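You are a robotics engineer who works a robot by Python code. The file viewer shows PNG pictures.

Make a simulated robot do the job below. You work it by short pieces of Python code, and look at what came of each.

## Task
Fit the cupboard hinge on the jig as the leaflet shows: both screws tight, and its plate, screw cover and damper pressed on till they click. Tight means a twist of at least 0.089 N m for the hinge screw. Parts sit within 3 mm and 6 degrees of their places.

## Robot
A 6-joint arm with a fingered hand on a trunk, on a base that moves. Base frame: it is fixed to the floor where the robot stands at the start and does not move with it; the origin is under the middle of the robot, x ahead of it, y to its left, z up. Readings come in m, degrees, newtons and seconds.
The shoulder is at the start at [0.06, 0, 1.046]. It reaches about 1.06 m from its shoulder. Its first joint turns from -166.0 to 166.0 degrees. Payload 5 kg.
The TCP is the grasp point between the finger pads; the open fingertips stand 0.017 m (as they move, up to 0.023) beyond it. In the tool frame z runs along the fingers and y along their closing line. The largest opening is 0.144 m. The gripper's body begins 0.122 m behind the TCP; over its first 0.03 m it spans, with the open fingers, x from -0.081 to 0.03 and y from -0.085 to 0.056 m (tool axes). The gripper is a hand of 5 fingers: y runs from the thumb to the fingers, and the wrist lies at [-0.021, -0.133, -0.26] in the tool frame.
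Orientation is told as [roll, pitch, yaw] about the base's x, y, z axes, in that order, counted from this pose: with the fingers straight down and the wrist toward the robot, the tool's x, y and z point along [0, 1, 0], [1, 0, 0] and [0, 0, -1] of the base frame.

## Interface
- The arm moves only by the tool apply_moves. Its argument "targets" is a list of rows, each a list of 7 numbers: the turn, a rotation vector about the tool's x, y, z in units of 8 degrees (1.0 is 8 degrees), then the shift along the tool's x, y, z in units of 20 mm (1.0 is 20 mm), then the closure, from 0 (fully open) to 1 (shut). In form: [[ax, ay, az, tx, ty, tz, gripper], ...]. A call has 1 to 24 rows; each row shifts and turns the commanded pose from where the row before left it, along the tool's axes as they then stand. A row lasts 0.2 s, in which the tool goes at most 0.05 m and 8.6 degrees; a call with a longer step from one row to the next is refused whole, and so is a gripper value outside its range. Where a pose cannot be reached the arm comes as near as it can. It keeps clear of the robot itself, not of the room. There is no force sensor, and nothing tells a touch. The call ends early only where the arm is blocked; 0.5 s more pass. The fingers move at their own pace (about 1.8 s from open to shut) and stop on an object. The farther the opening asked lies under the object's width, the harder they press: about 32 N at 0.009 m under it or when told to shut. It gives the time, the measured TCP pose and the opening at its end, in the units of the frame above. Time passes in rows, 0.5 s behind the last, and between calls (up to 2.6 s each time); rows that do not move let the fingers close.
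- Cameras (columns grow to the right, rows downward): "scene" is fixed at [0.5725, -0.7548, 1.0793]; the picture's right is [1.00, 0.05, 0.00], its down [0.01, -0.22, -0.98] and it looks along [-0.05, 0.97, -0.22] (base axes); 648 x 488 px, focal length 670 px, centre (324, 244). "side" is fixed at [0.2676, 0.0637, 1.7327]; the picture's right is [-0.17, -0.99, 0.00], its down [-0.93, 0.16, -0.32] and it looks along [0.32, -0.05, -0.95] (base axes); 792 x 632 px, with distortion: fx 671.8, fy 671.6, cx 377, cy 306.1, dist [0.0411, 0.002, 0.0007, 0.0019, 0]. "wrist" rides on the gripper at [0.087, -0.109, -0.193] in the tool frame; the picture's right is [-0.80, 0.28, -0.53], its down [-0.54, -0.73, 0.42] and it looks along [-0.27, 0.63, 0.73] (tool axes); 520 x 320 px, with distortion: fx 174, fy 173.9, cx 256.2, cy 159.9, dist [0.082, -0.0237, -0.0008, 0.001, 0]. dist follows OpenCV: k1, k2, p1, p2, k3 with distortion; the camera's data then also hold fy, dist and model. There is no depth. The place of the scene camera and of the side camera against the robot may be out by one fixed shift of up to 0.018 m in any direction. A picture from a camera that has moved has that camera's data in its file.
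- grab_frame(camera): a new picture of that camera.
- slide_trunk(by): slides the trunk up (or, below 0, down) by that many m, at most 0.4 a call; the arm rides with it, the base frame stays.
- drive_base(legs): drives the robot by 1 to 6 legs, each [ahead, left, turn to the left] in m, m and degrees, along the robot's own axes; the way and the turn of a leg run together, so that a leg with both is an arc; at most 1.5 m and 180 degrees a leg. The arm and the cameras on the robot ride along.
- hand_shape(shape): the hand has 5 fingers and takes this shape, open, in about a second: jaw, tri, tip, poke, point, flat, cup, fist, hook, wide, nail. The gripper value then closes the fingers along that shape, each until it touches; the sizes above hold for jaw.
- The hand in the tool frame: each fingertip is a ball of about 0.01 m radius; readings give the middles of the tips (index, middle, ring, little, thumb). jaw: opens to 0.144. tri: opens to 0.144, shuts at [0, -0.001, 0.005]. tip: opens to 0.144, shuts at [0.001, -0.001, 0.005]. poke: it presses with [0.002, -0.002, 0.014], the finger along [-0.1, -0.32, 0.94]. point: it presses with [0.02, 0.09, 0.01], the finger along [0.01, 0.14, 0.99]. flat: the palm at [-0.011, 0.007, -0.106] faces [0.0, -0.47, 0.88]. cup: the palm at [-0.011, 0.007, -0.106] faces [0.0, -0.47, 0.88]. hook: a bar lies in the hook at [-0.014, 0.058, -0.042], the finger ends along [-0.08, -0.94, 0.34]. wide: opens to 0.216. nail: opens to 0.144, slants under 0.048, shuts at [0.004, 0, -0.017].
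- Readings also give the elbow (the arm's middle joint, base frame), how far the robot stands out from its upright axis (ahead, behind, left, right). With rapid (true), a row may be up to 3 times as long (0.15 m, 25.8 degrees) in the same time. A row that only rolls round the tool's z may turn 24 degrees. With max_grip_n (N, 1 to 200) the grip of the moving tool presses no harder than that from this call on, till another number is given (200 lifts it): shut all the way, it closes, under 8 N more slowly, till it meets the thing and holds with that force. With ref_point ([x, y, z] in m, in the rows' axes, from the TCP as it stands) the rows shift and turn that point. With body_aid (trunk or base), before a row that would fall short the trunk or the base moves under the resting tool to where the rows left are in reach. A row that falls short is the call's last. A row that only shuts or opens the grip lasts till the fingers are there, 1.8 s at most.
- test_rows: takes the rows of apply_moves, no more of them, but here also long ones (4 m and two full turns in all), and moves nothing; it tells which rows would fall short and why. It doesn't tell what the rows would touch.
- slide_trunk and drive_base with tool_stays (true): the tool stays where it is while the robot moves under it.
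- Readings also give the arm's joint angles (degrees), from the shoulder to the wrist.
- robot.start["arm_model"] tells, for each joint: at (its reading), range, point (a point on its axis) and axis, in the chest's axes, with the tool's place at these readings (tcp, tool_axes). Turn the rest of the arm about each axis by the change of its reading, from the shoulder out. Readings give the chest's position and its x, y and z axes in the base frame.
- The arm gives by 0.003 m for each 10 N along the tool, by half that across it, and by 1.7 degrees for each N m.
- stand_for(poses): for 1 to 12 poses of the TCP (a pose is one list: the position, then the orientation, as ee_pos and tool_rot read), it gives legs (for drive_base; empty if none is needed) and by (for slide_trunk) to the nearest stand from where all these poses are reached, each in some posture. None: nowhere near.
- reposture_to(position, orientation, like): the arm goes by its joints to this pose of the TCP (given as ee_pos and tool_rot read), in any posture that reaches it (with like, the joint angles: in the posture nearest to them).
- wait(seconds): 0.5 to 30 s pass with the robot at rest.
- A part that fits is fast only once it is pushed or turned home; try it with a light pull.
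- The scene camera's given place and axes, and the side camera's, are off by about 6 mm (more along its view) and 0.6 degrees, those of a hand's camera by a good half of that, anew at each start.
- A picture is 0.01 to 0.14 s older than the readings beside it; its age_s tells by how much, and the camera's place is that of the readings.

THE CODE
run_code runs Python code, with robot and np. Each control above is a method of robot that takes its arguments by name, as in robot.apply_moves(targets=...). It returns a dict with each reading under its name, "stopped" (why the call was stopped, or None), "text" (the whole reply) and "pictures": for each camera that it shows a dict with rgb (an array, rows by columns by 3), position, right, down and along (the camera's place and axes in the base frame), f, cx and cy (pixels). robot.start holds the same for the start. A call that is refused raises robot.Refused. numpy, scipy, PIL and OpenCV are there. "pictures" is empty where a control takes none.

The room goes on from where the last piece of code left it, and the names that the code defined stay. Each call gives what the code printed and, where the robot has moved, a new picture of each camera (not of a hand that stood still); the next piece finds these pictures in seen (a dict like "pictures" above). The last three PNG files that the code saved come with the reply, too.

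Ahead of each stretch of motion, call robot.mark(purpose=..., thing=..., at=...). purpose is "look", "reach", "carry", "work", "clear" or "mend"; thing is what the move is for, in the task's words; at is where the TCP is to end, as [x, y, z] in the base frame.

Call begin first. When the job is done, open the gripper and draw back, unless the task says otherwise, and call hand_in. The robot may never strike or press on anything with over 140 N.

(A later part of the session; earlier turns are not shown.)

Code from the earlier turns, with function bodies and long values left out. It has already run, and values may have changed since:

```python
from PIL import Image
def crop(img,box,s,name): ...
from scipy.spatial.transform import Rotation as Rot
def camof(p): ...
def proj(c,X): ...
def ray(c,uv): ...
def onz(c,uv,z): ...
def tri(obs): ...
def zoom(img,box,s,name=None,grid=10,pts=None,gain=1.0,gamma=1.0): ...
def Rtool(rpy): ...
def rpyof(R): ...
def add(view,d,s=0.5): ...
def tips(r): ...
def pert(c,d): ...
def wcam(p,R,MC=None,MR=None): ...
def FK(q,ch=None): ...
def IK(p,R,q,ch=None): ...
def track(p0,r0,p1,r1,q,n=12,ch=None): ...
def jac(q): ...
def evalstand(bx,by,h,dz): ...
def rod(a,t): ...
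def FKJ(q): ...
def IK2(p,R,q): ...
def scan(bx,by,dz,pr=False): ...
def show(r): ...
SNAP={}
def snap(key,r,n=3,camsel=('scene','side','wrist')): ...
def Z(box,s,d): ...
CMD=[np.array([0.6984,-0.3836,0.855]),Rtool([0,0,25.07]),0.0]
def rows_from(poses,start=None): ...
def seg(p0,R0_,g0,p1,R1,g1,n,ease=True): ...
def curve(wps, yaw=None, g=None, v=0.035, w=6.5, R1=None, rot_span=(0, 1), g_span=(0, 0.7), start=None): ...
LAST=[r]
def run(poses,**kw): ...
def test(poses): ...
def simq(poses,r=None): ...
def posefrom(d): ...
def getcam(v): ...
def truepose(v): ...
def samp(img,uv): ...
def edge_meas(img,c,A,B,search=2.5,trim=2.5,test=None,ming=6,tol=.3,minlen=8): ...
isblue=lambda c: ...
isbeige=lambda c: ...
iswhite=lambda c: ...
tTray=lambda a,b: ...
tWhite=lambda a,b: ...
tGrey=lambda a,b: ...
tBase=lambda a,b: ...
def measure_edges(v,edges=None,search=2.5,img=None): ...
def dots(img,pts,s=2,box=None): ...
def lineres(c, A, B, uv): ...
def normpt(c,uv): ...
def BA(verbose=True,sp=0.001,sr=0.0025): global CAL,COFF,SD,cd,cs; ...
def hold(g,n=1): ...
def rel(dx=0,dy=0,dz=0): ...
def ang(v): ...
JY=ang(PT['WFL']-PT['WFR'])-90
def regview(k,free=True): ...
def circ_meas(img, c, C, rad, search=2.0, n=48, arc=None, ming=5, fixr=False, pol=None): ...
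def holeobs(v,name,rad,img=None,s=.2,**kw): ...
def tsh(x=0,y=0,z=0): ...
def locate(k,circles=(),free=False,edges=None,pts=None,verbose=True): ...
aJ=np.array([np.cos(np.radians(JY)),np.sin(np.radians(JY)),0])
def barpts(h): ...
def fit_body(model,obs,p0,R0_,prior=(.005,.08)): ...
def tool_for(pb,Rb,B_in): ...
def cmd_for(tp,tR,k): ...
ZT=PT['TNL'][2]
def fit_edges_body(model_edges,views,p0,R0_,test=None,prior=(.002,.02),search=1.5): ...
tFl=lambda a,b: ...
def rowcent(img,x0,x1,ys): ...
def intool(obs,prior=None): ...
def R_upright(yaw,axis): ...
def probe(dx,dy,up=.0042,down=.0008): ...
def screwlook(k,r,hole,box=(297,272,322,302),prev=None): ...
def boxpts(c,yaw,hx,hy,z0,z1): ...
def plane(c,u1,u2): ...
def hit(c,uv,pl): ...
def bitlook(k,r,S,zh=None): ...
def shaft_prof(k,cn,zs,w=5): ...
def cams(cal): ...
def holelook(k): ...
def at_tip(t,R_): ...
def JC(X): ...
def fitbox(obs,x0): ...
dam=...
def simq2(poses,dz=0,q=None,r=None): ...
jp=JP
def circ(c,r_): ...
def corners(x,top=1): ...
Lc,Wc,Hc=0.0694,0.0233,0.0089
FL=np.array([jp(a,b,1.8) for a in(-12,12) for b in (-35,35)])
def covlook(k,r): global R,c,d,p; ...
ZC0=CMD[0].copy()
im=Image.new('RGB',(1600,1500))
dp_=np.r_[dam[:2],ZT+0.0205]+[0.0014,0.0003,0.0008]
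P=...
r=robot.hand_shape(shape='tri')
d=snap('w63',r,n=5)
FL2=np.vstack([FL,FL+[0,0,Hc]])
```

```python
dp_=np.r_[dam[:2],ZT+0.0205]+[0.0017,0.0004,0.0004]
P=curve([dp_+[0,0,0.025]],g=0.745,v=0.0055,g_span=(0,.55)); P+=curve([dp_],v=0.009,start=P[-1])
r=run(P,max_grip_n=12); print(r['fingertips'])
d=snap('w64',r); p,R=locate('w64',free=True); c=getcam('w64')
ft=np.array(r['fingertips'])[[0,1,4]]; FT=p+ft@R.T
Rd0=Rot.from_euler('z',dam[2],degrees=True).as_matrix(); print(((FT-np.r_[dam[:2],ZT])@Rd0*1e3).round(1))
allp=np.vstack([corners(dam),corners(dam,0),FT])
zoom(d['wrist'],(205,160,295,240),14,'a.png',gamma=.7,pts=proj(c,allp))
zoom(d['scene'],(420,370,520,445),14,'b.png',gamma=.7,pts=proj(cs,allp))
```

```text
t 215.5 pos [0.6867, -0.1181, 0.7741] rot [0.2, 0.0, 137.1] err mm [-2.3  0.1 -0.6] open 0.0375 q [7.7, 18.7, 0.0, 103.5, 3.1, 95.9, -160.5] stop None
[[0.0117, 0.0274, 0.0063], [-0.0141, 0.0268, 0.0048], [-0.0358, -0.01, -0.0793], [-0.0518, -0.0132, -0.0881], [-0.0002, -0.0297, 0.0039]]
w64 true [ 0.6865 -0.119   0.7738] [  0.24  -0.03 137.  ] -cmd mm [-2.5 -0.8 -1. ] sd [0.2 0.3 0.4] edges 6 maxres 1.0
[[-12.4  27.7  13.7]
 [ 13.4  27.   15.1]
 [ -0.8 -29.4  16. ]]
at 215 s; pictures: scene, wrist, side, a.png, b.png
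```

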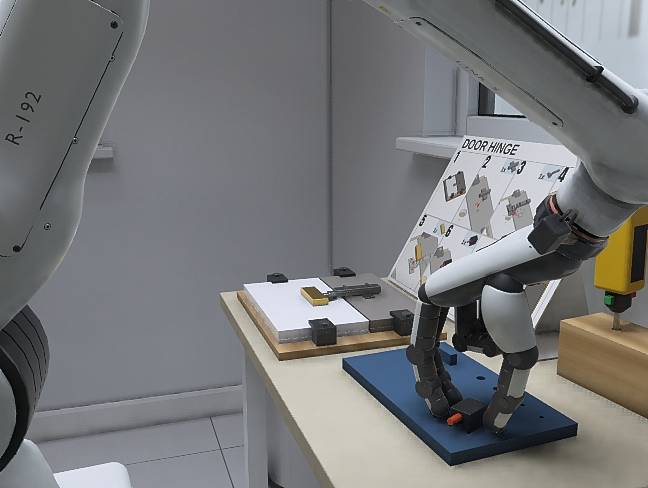

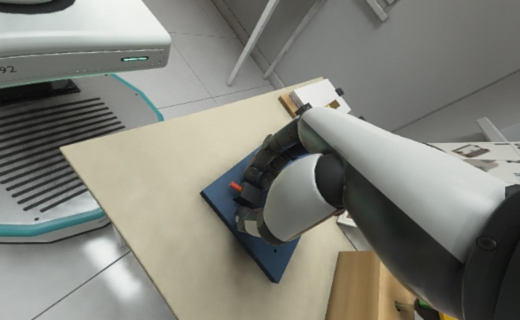

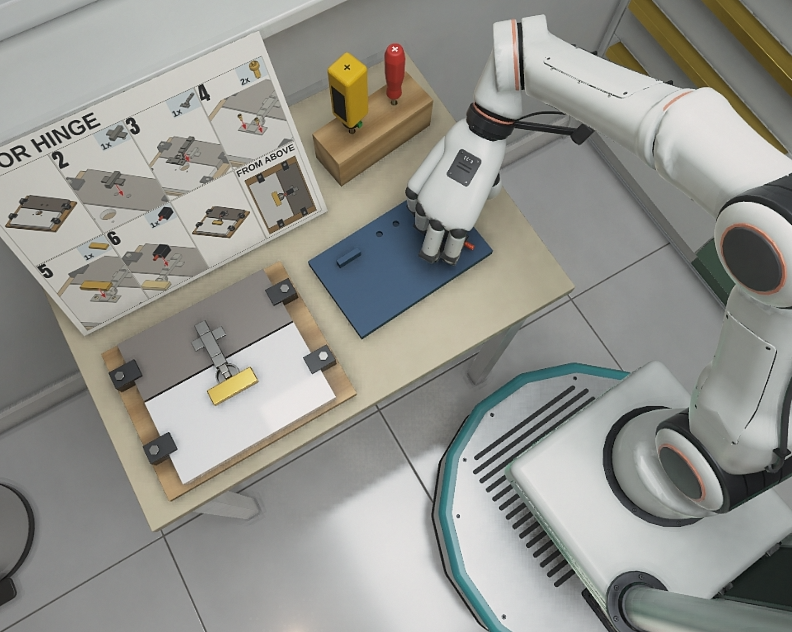

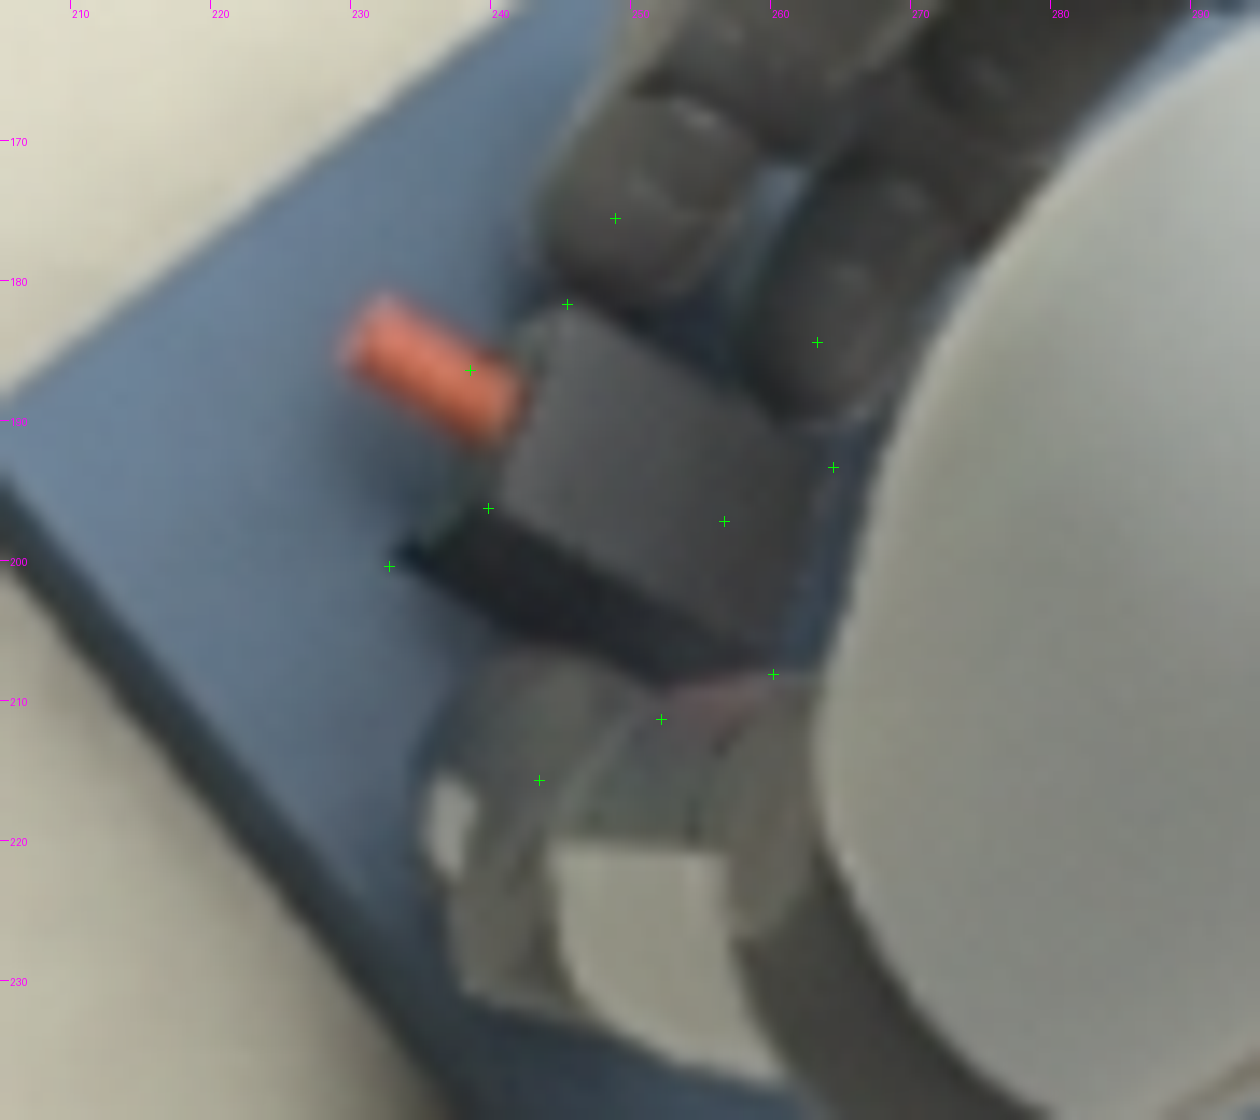

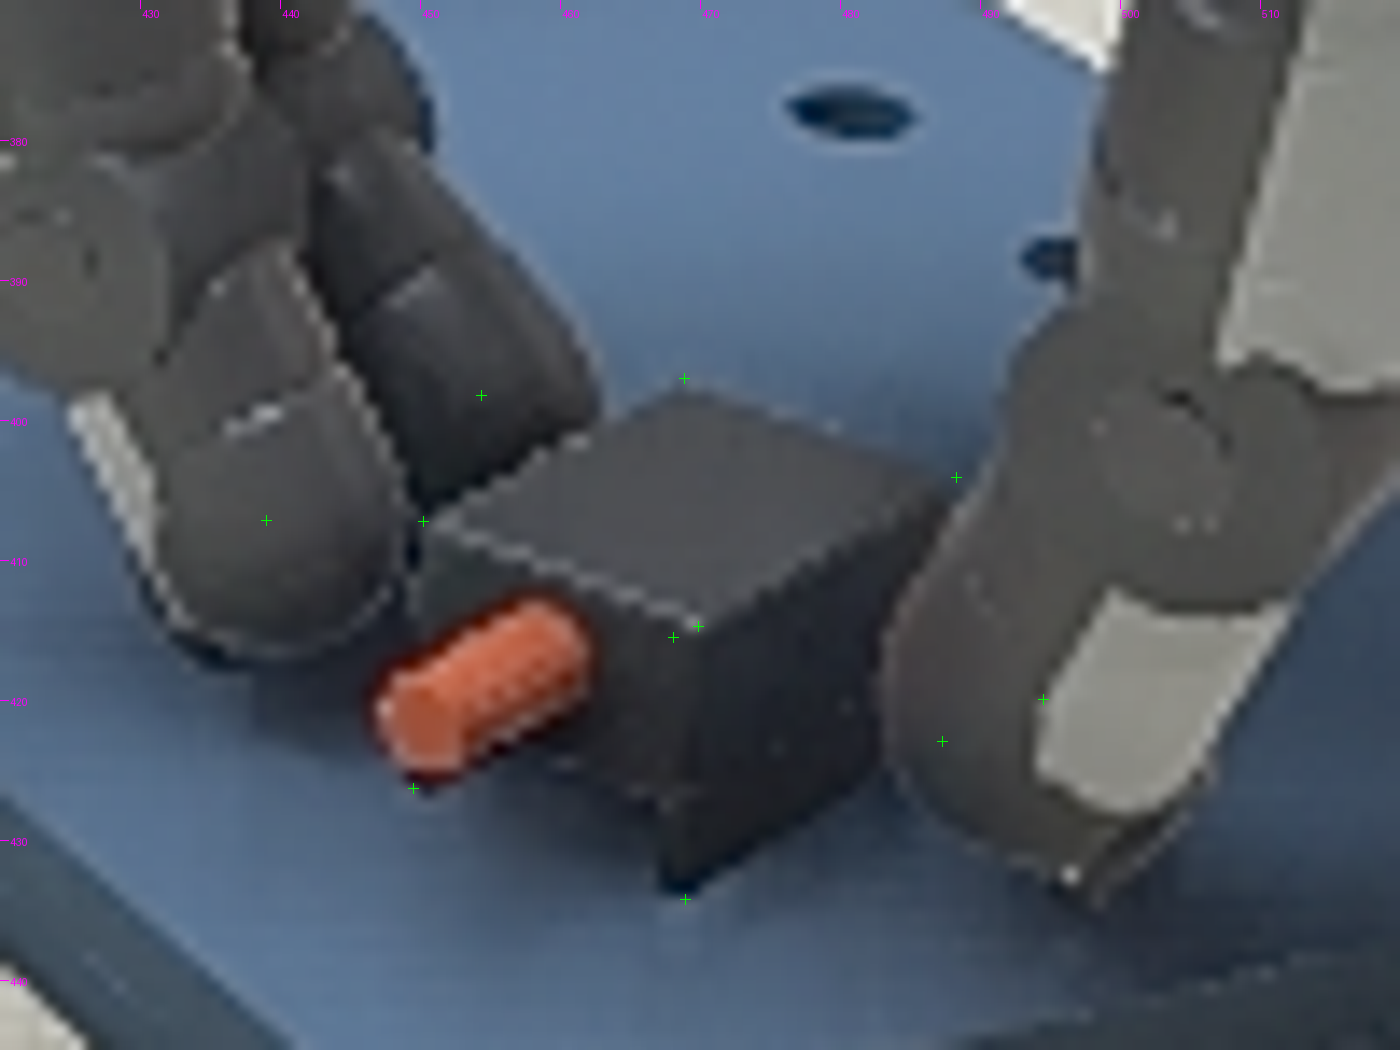

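```python
r=run(hold(1.0,1),max_grip_n=12); print(r['fingertips'])
robot.mark(purpose="carry",thing="damper",at=list(np.round(jp(70,0,45),4)))
r=run(curve([rel(0,0,.025)],v=0.008)); print(r['fingertips'])
d=snap('w65',r); p,R=locate('w65',free=True); c=getcam('w65')
allp=np.vstack([corners(dam),corners(dam,0)])+[0,0,.025]
zoom(d['wrist'],(220,170,280,220),24,'a.png',gamma=.6,pts=proj(c,allp))
zoom(d['scene'],(435,365,505,420),21,'b.png',gamma=.55,pts=proj(cs,allp))
```

```text
t 217.0 pos [0.687, -0.118, 0.7735] rot [0.1, 0.0, 137.1] err mm [-2.   0.2 -1.2] open 0.0204 q [7.8, 18.7, 0.0, 103.4, 3.1, 95.9, -160.6] stop None
[[0.0131, 0.0169, 0.0045], [-0.0131, 0.0181, 0.0048], [-0.035, -0.0097, -0.0844], [-0.0514, -0.0117, -0.0936], [-0.0005, -0.0229, 0.0038]]
t 218.3 pos [0.6863, -0.1181, 0.7982] rot [0.1, 0.0, 137.1] err mm [-2.7  0.1 -1.5] open 0.0188 q [7.7, 16.9, 0.0, 102.1, 1.4, 99.4, -160.4] stop None
[[0.0129, 0.0171, 0.005], [-0.0119, 0.0171, 0.0048], [-0.0354, -0.0054, -0.0933], [-0.0516, -0.0082, -0.1005], [-0.0005, -0.0229, 0.0038]]
w65 true [ 0.686  -0.1178  0.7984] [  0.13   0.01 137.01] -cmd mm [-2.9  0.3 -1.3] sd [0.4 0.8 0.5] edges 5 maxres 0.6
at 218 s; pictures: scene, wrist, side, a.png, b.png
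```

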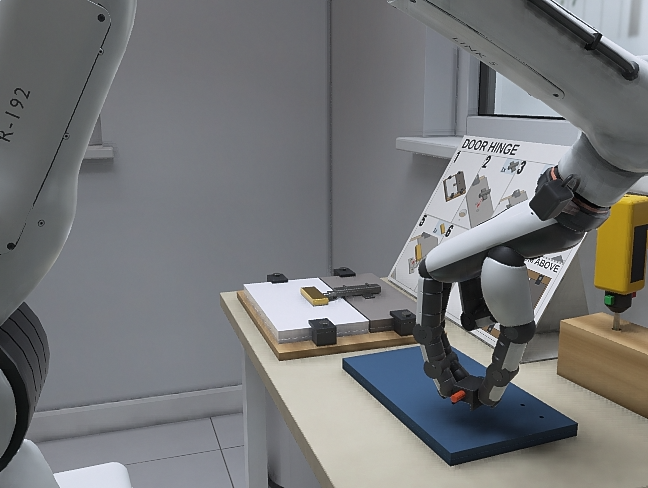

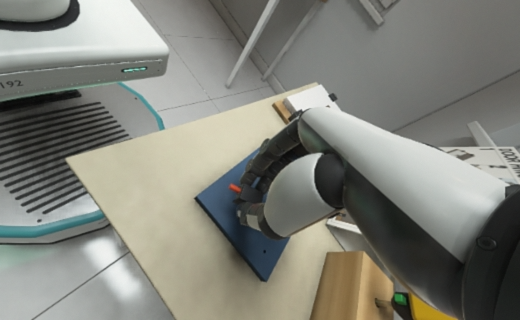

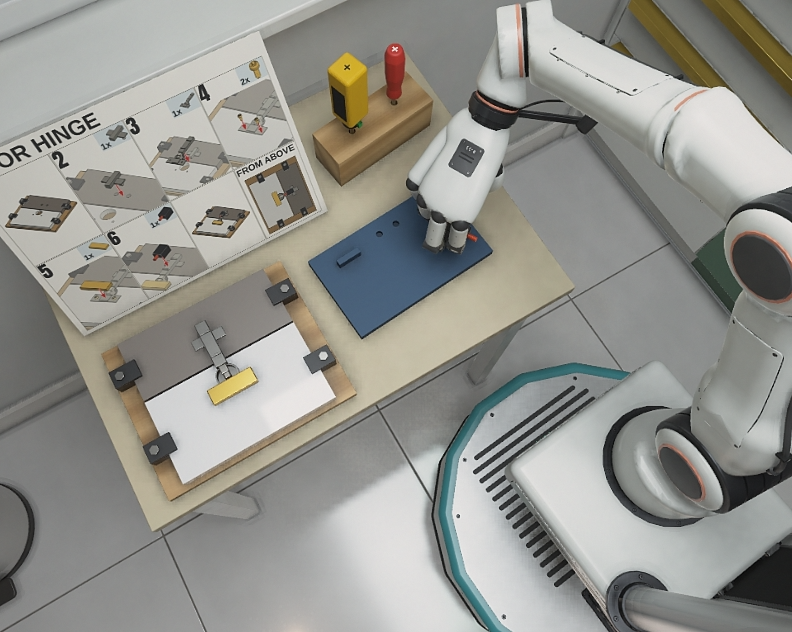

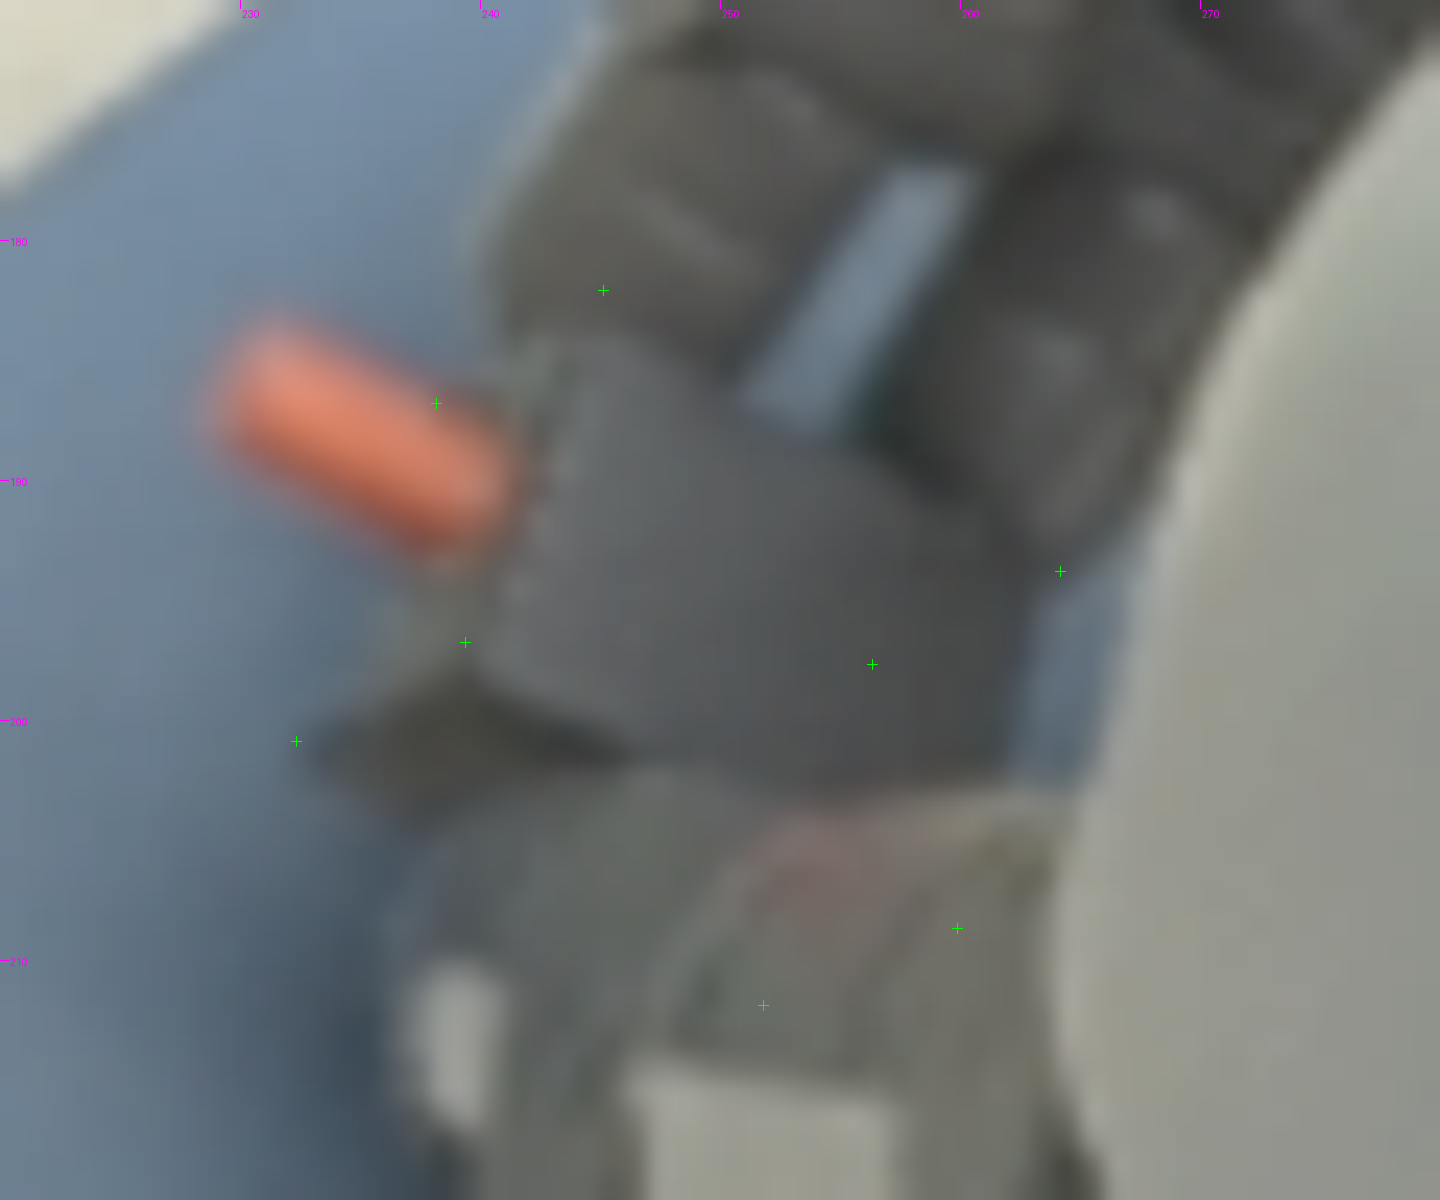

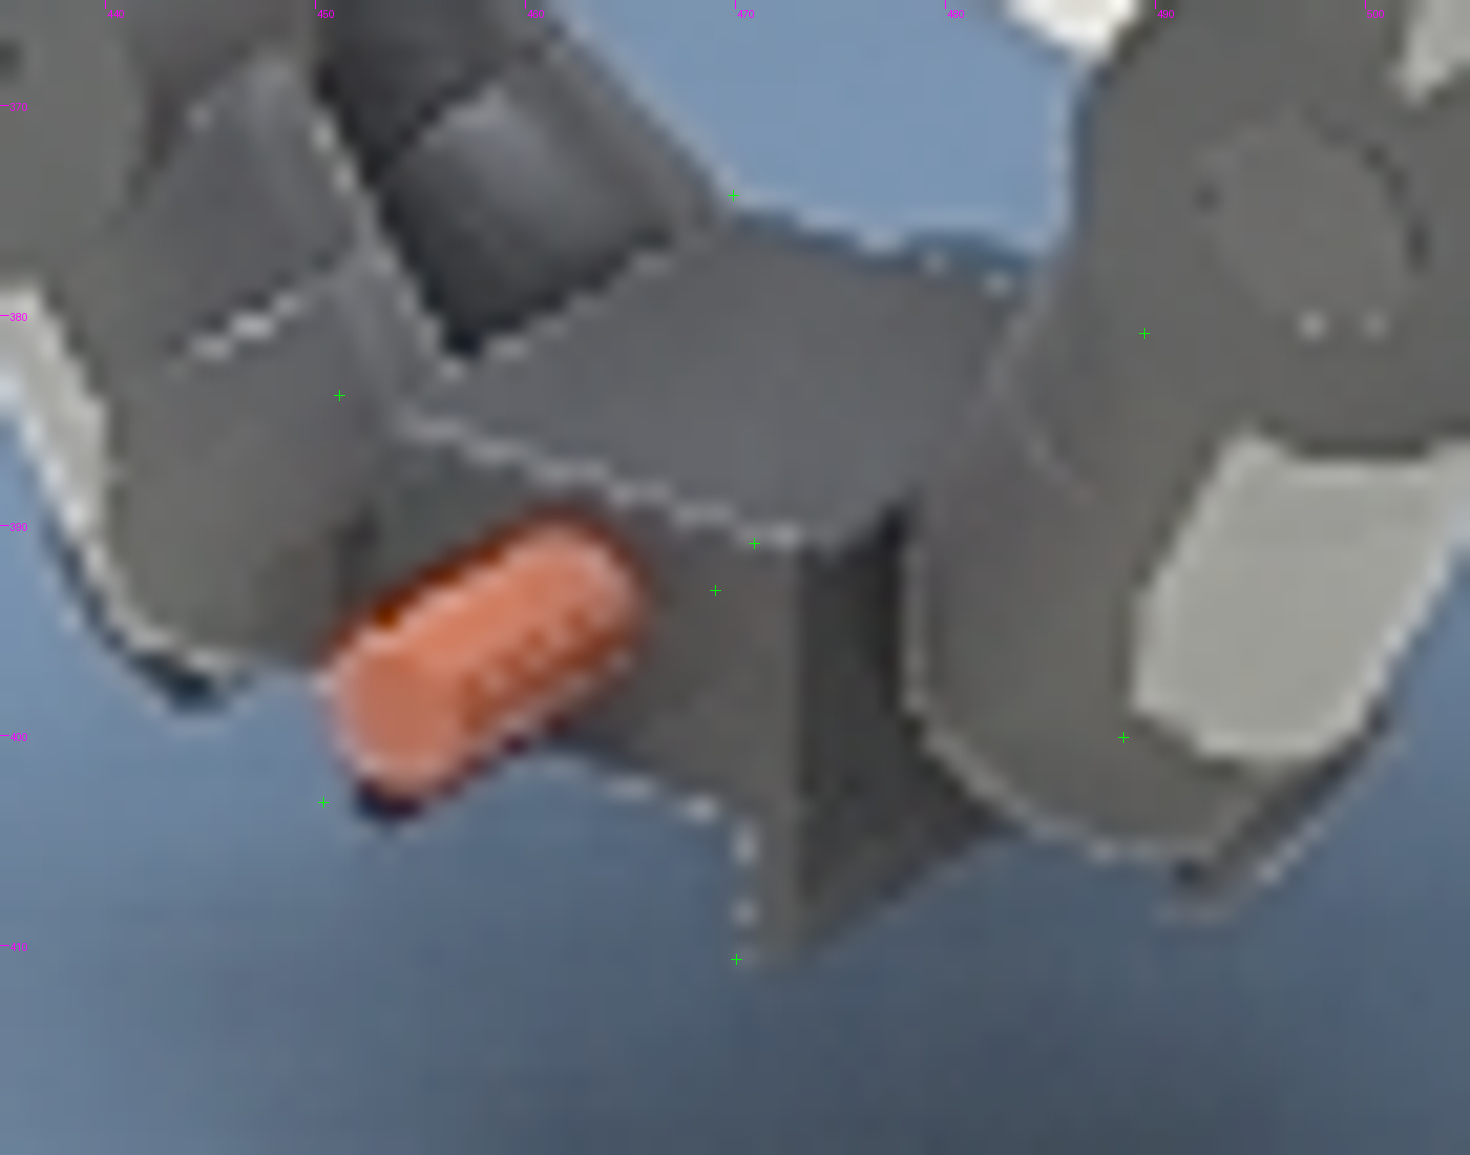

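```python
Ld,Wd,Hd=dam[3:6]
DM={f"{'p' if a>0 else 'm'}{'p' if b>0 else 'm'}{'t' if z else 'b'}":np.array([a*Ld/2,b*Wd/2,z*Hd]) for a in(1,-1) for b in (1,-1) for z in (0,1)}
tt=tri([(cs,(450.2,421.8)),(cd,(473.5,247.5)),(getcam('w64'),(230.8,183.2))]); print(tt); DM['tip']=Rd0.T@(tt[0]-np.r_[dam[:2],ZT]); print(DM['tip'])
pb,Rb=fit_body(DM,[(cs,{'mmt':(473.2,390.7),'mmb':(473,411),'mpt':(453.3,384.3),'ppt':(470.5,375.3,.8),'tip':(453.4,399)}),(c,{'mmt':(239.7,198),'mmb':(232.7,201.5),'mpt':(244.7,183.8,.6),'ppt':(263.7,193.7,.8),'tip':(230.4,185.3)})],np.r_[dam[:2],ZT+.025],Rd0,prior=(.005,.1))
p,R=truepose('w65'); D_in=(R.T@(pb-p),R.T@Rb); print(D_in[0]*1e3)
allp=np.array([pb+Rb@v for v in DM.values()])
im=Image.new('RGB',(1700,1200)); im.paste(zoom(d['wrist'],(222,175,272,215),16,gamma=.6,pts=proj(c,allp)),(0,0)); im.paste(zoom(d['scene'],(440,368,495,416),16,gamma=.55,pts=proj(cs,allp)),(810,0)); im.paste(zoom(d['side'],(455,222,490,250),16,gamma=.7,pts=proj(cd,allp)),(0,680)); im.save('a.png')
RdT=Rot.from_euler('z',JY,degrees=True).as_matrix()
tp_,tR_=tool_for(jp(70,0,21),RdT,D_in); print(tp_,rpyof(tR_))
```

```text
(array([ 0.6651, -0.1425,  0.7695]), [array([-0.1423, -0.6052]), array([0.1902, 0.4632]), array([0.0498, 0.665 ])])
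[-0.0326  0.0001  0.0156]
body [ 0.6891 -0.1188  0.7787] [-1.04 -0.62 48.78] sd [0.4 0.5 0.4] [0.9 0.9 0.8] max res 2.8
[-1.4011 -2.8597 19.6453]
[0.5719 0.2722 0.8116] [  0.7811  -1.0131 108.8933]
at 218 s; pictures: a.png
```

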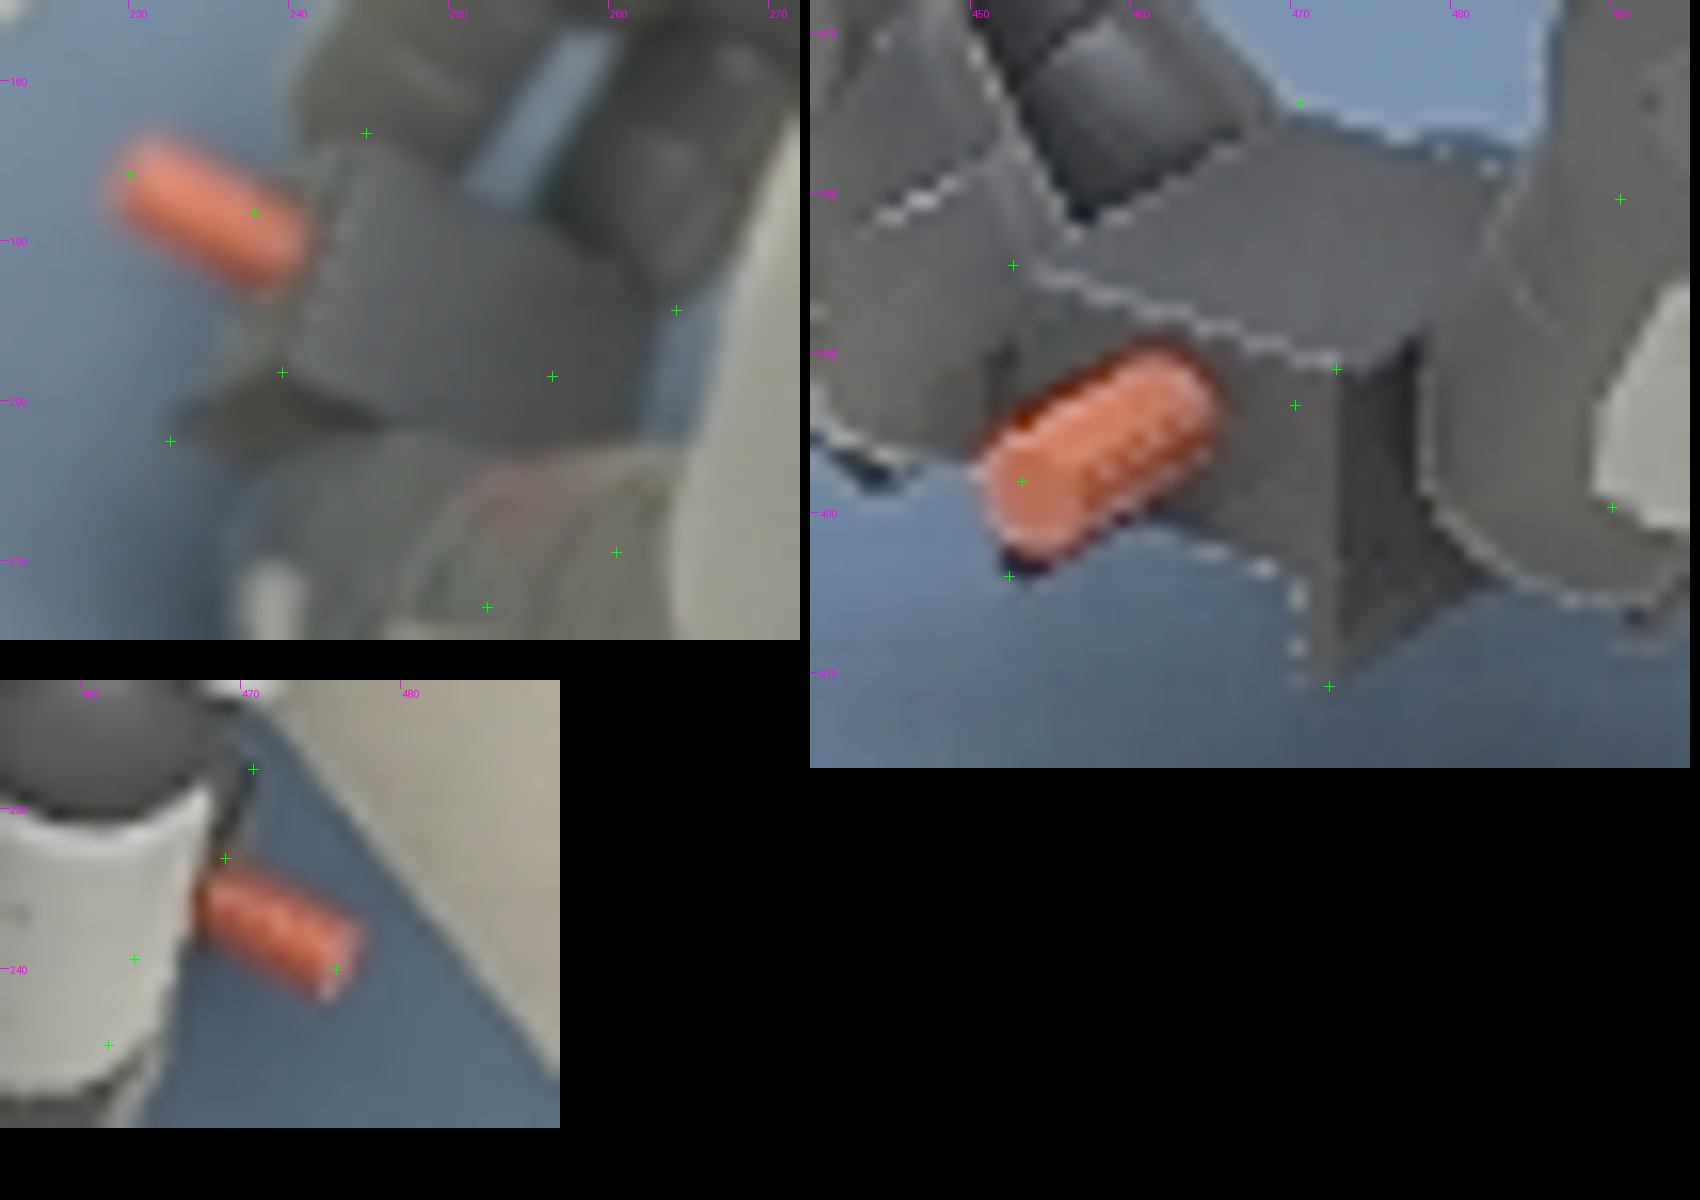

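```python
tc=tp_+[0.002,-0.0005,0.0005]
P=curve([rel(0,0,.04),[tc[0],tc[1],0.842],tc],R1=tR_,v=0.032,rot_span=(.1,.9)); print(len(P)); simq(P)
r=run(P); print(r['fingertips'])
ARM=np.array([jp(a,b,z) for a,z in ((34.7,13),(51.2,16),(88.8,16),(107.7,13)) for b in (-8,8)])
def damlook(k,r,n=3):
    global d,p,R,c,pb,Rb
    d=snap(k,r,n=n); p,R=locate(k,free=True); c=getcam(k); pb,Rb=p+R@D_in[0],R@D_in[1]
    print('model',JC(pb).round(1),(Rot.from_matrix(Rb).as_euler('xyz',degrees=True)-[0,0,JY]).round(1))
    allp=np.vstack([[pb+Rb@v for v in DM.values()],ARM])
    zoom(d['side'],(185,315,245,380),20,'a.png',gamma=.7,pts=proj(cd,allp))
    zoom(d['scene'],(325,255,390,305),24,'b.png',gamma=.55,pts=proj(cs,allp))
    zoom(d['wrist'],(212,170,277,220),24,'c.png',gamma=.6,pts=proj(c,allp))
damlook('w66',r,5)
```

```text
15
end q [-31.  29.   0.  83.  24.  59. -90.] minsv 0.096 max dq 6.9 e 0.0
t 221.7 pos [0.5718, 0.273, 0.8096] rot [0.9, -0.9, 109.1] err mm [-2.1  1.3 -2.5] open 0.0188 q [-30.8, 29.2, 0.0, 82.7, 23.9, 59.8, -89.9] stop None
[[0.0129, 0.0171, 0.005], [-0.0119, 0.0171, 0.0048], [-0.0354, -0.0054, -0.0933], [-0.0516, -0.0082, -0.1005], [-0.0005, -0.0229, 0.0038]]
w66 true [0.5715 0.272  0.8101] [  0.97  -0.92 109.13] -cmd mm [-2.4  0.3 -2. ] sd [0.2 0.2 0.2] edges 5 maxres 1.0
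model [69.5 -0.  19.5] [-0.1  0.2  0.2]
at 222 s; pictures: scene, wrist, side, a.png, b.png, c.png
```

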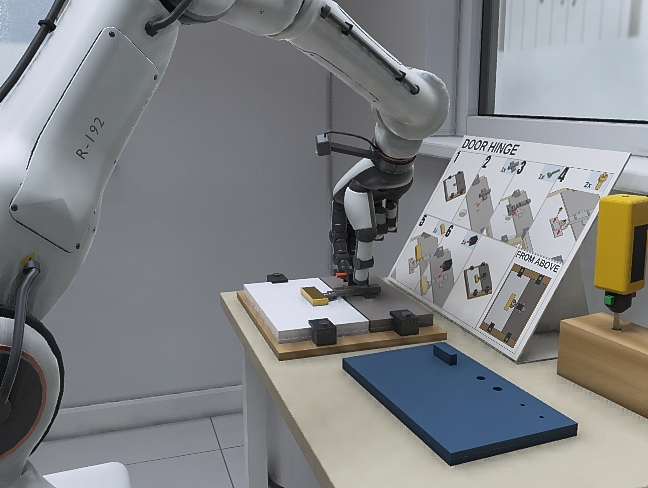

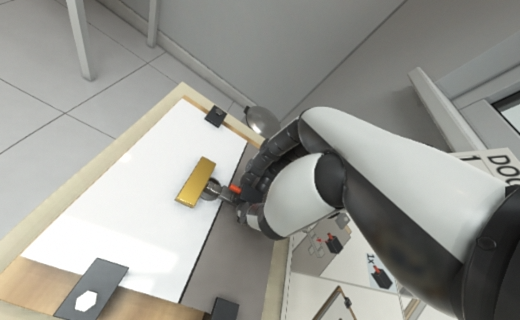

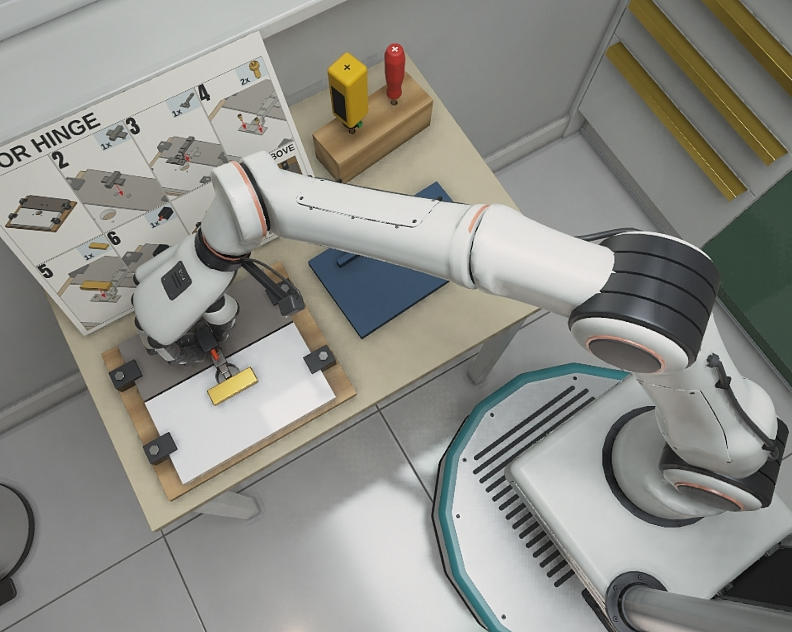

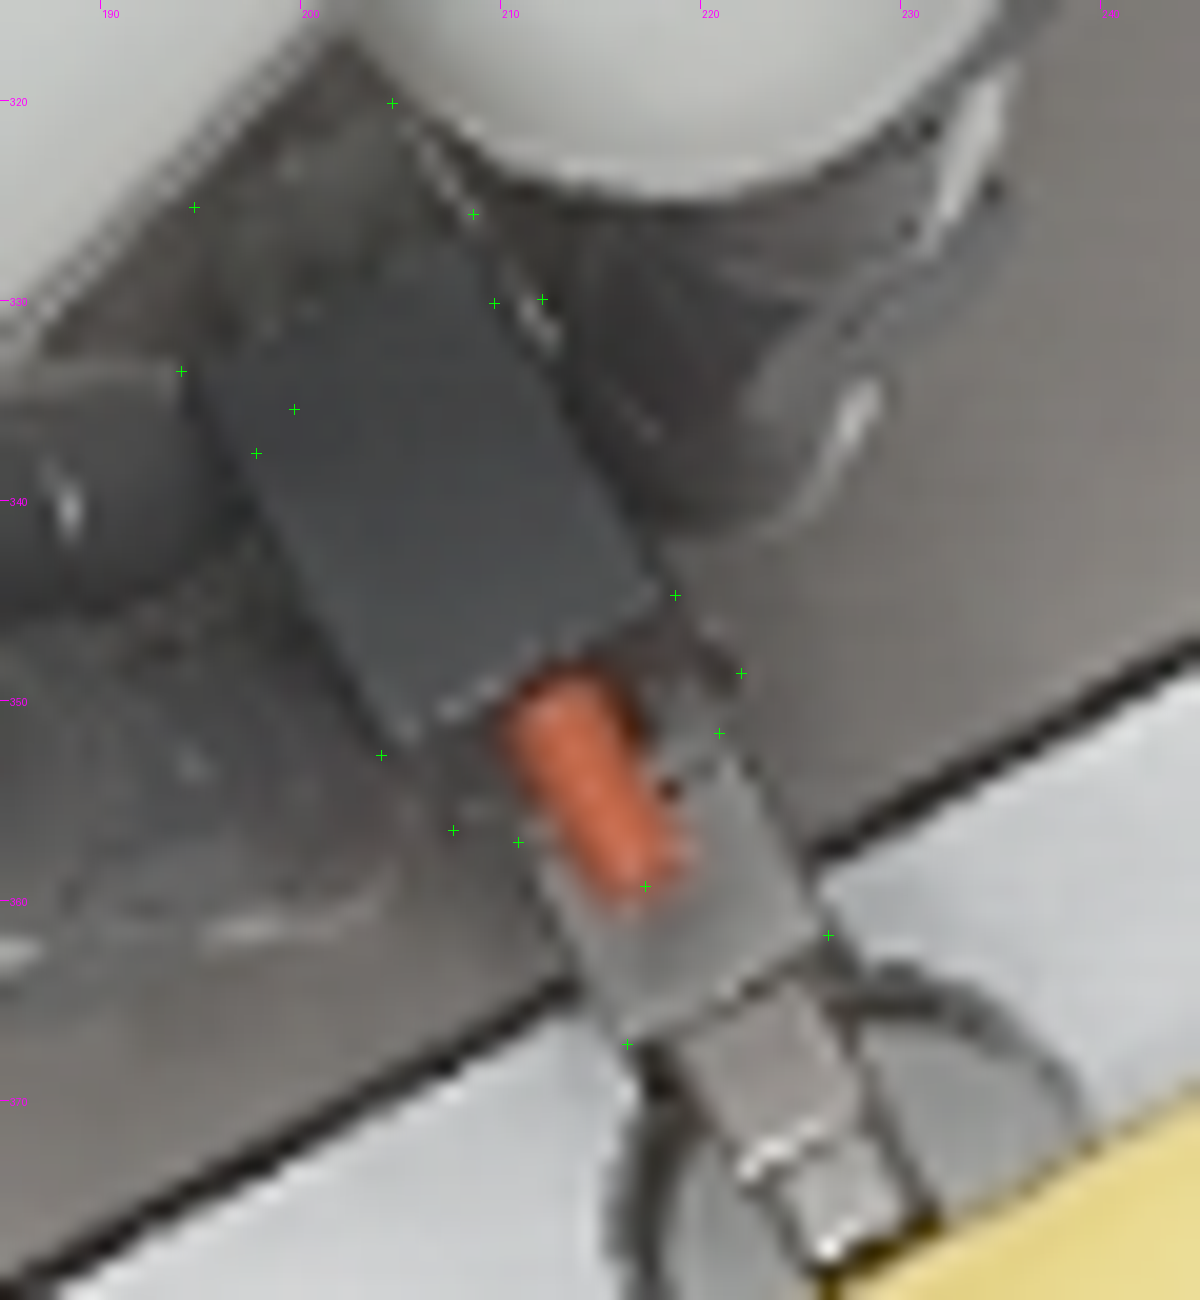

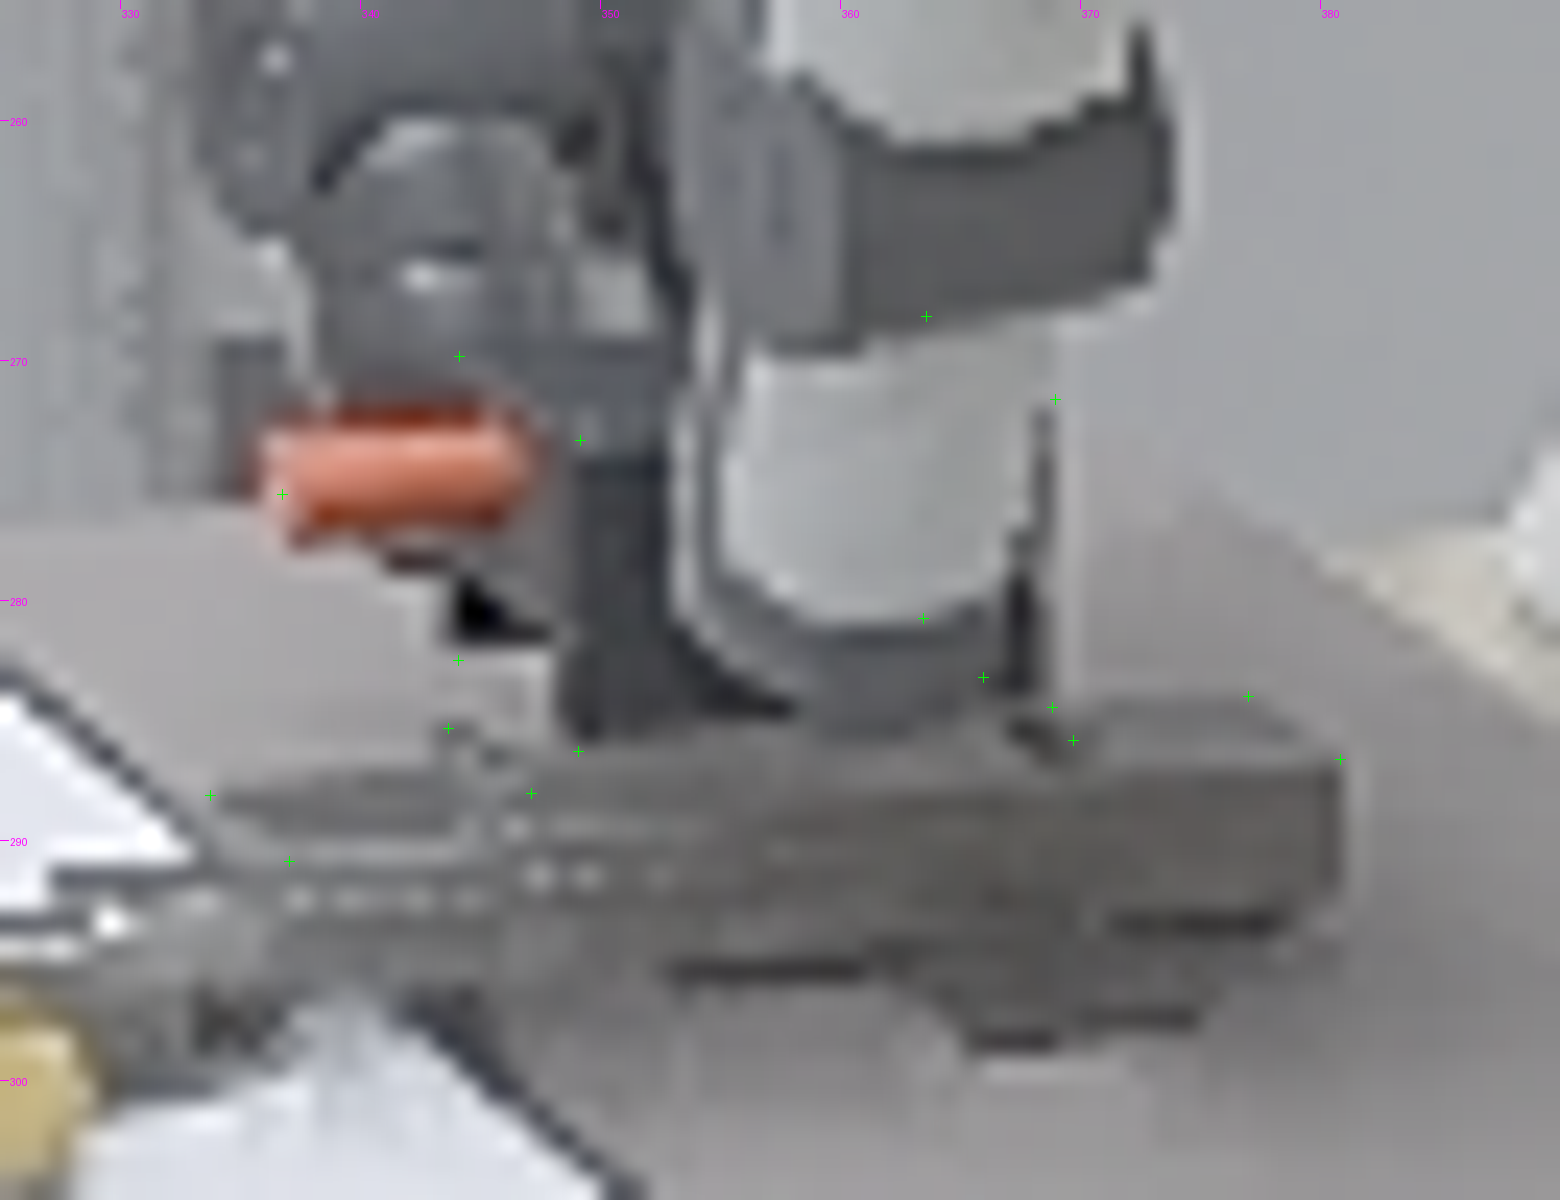

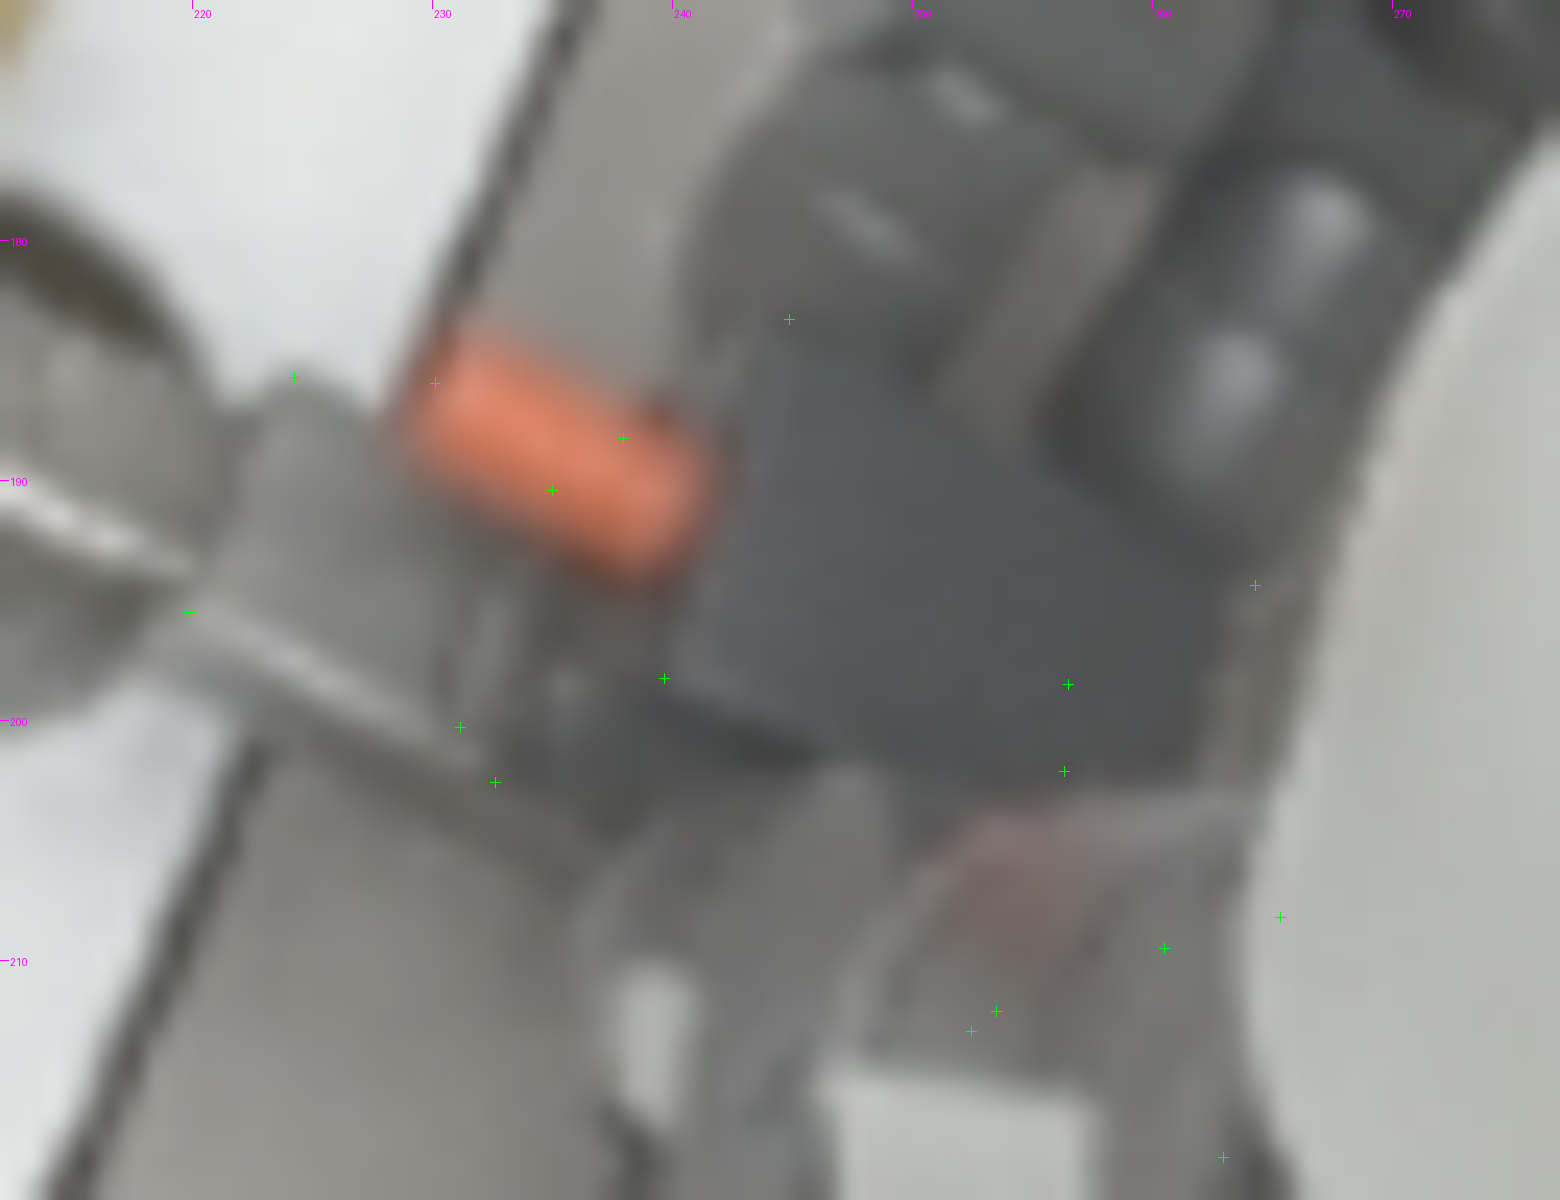

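```python
robot.mark(purpose="carry",thing="damper",at=list(np.round(rel(0.001,0.0003,-0.0115),4)))
P=curve([CMD[0]+aJ*0.001+[0,0,-0.003]],v=0.002); P+=curve([P[-1][0]+[0,0,-0.0085]],v=0.002,start=P[-1]); r=run(P); print(r['fingertips'])
damlook('w67',r,3)
```

```text
t 223.1 pos [0.5737, 0.2724, 0.8037] rot [0.8, -1.0, 109.0] err mm [-1.2  0.4  3.1] open 0.0194 q [-30.7, 29.7, 0.0, 83.2, 24.8, 58.8, -90.6] stop None
[[0.012, 0.0166, 0.0067], [-0.0119, 0.0171, 0.0048], [-0.0354, -0.0054, -0.0933], [-0.0516, -0.0082, -0.1005], [-0.0005, -0.0229, 0.0038]]
w67 true [0.5726 0.2726 0.803 ] [  0.82  -1.04 109.09] -cmd mm [-2.2  0.6  2.4] sd [0.2 0.2 0.2] edges 5 maxres 1.1
model [70.8  0.2 12.4] [0.  0.  0.2]
at 223 s; pictures: scene, wrist, side, a.png, b.png, c.png
```

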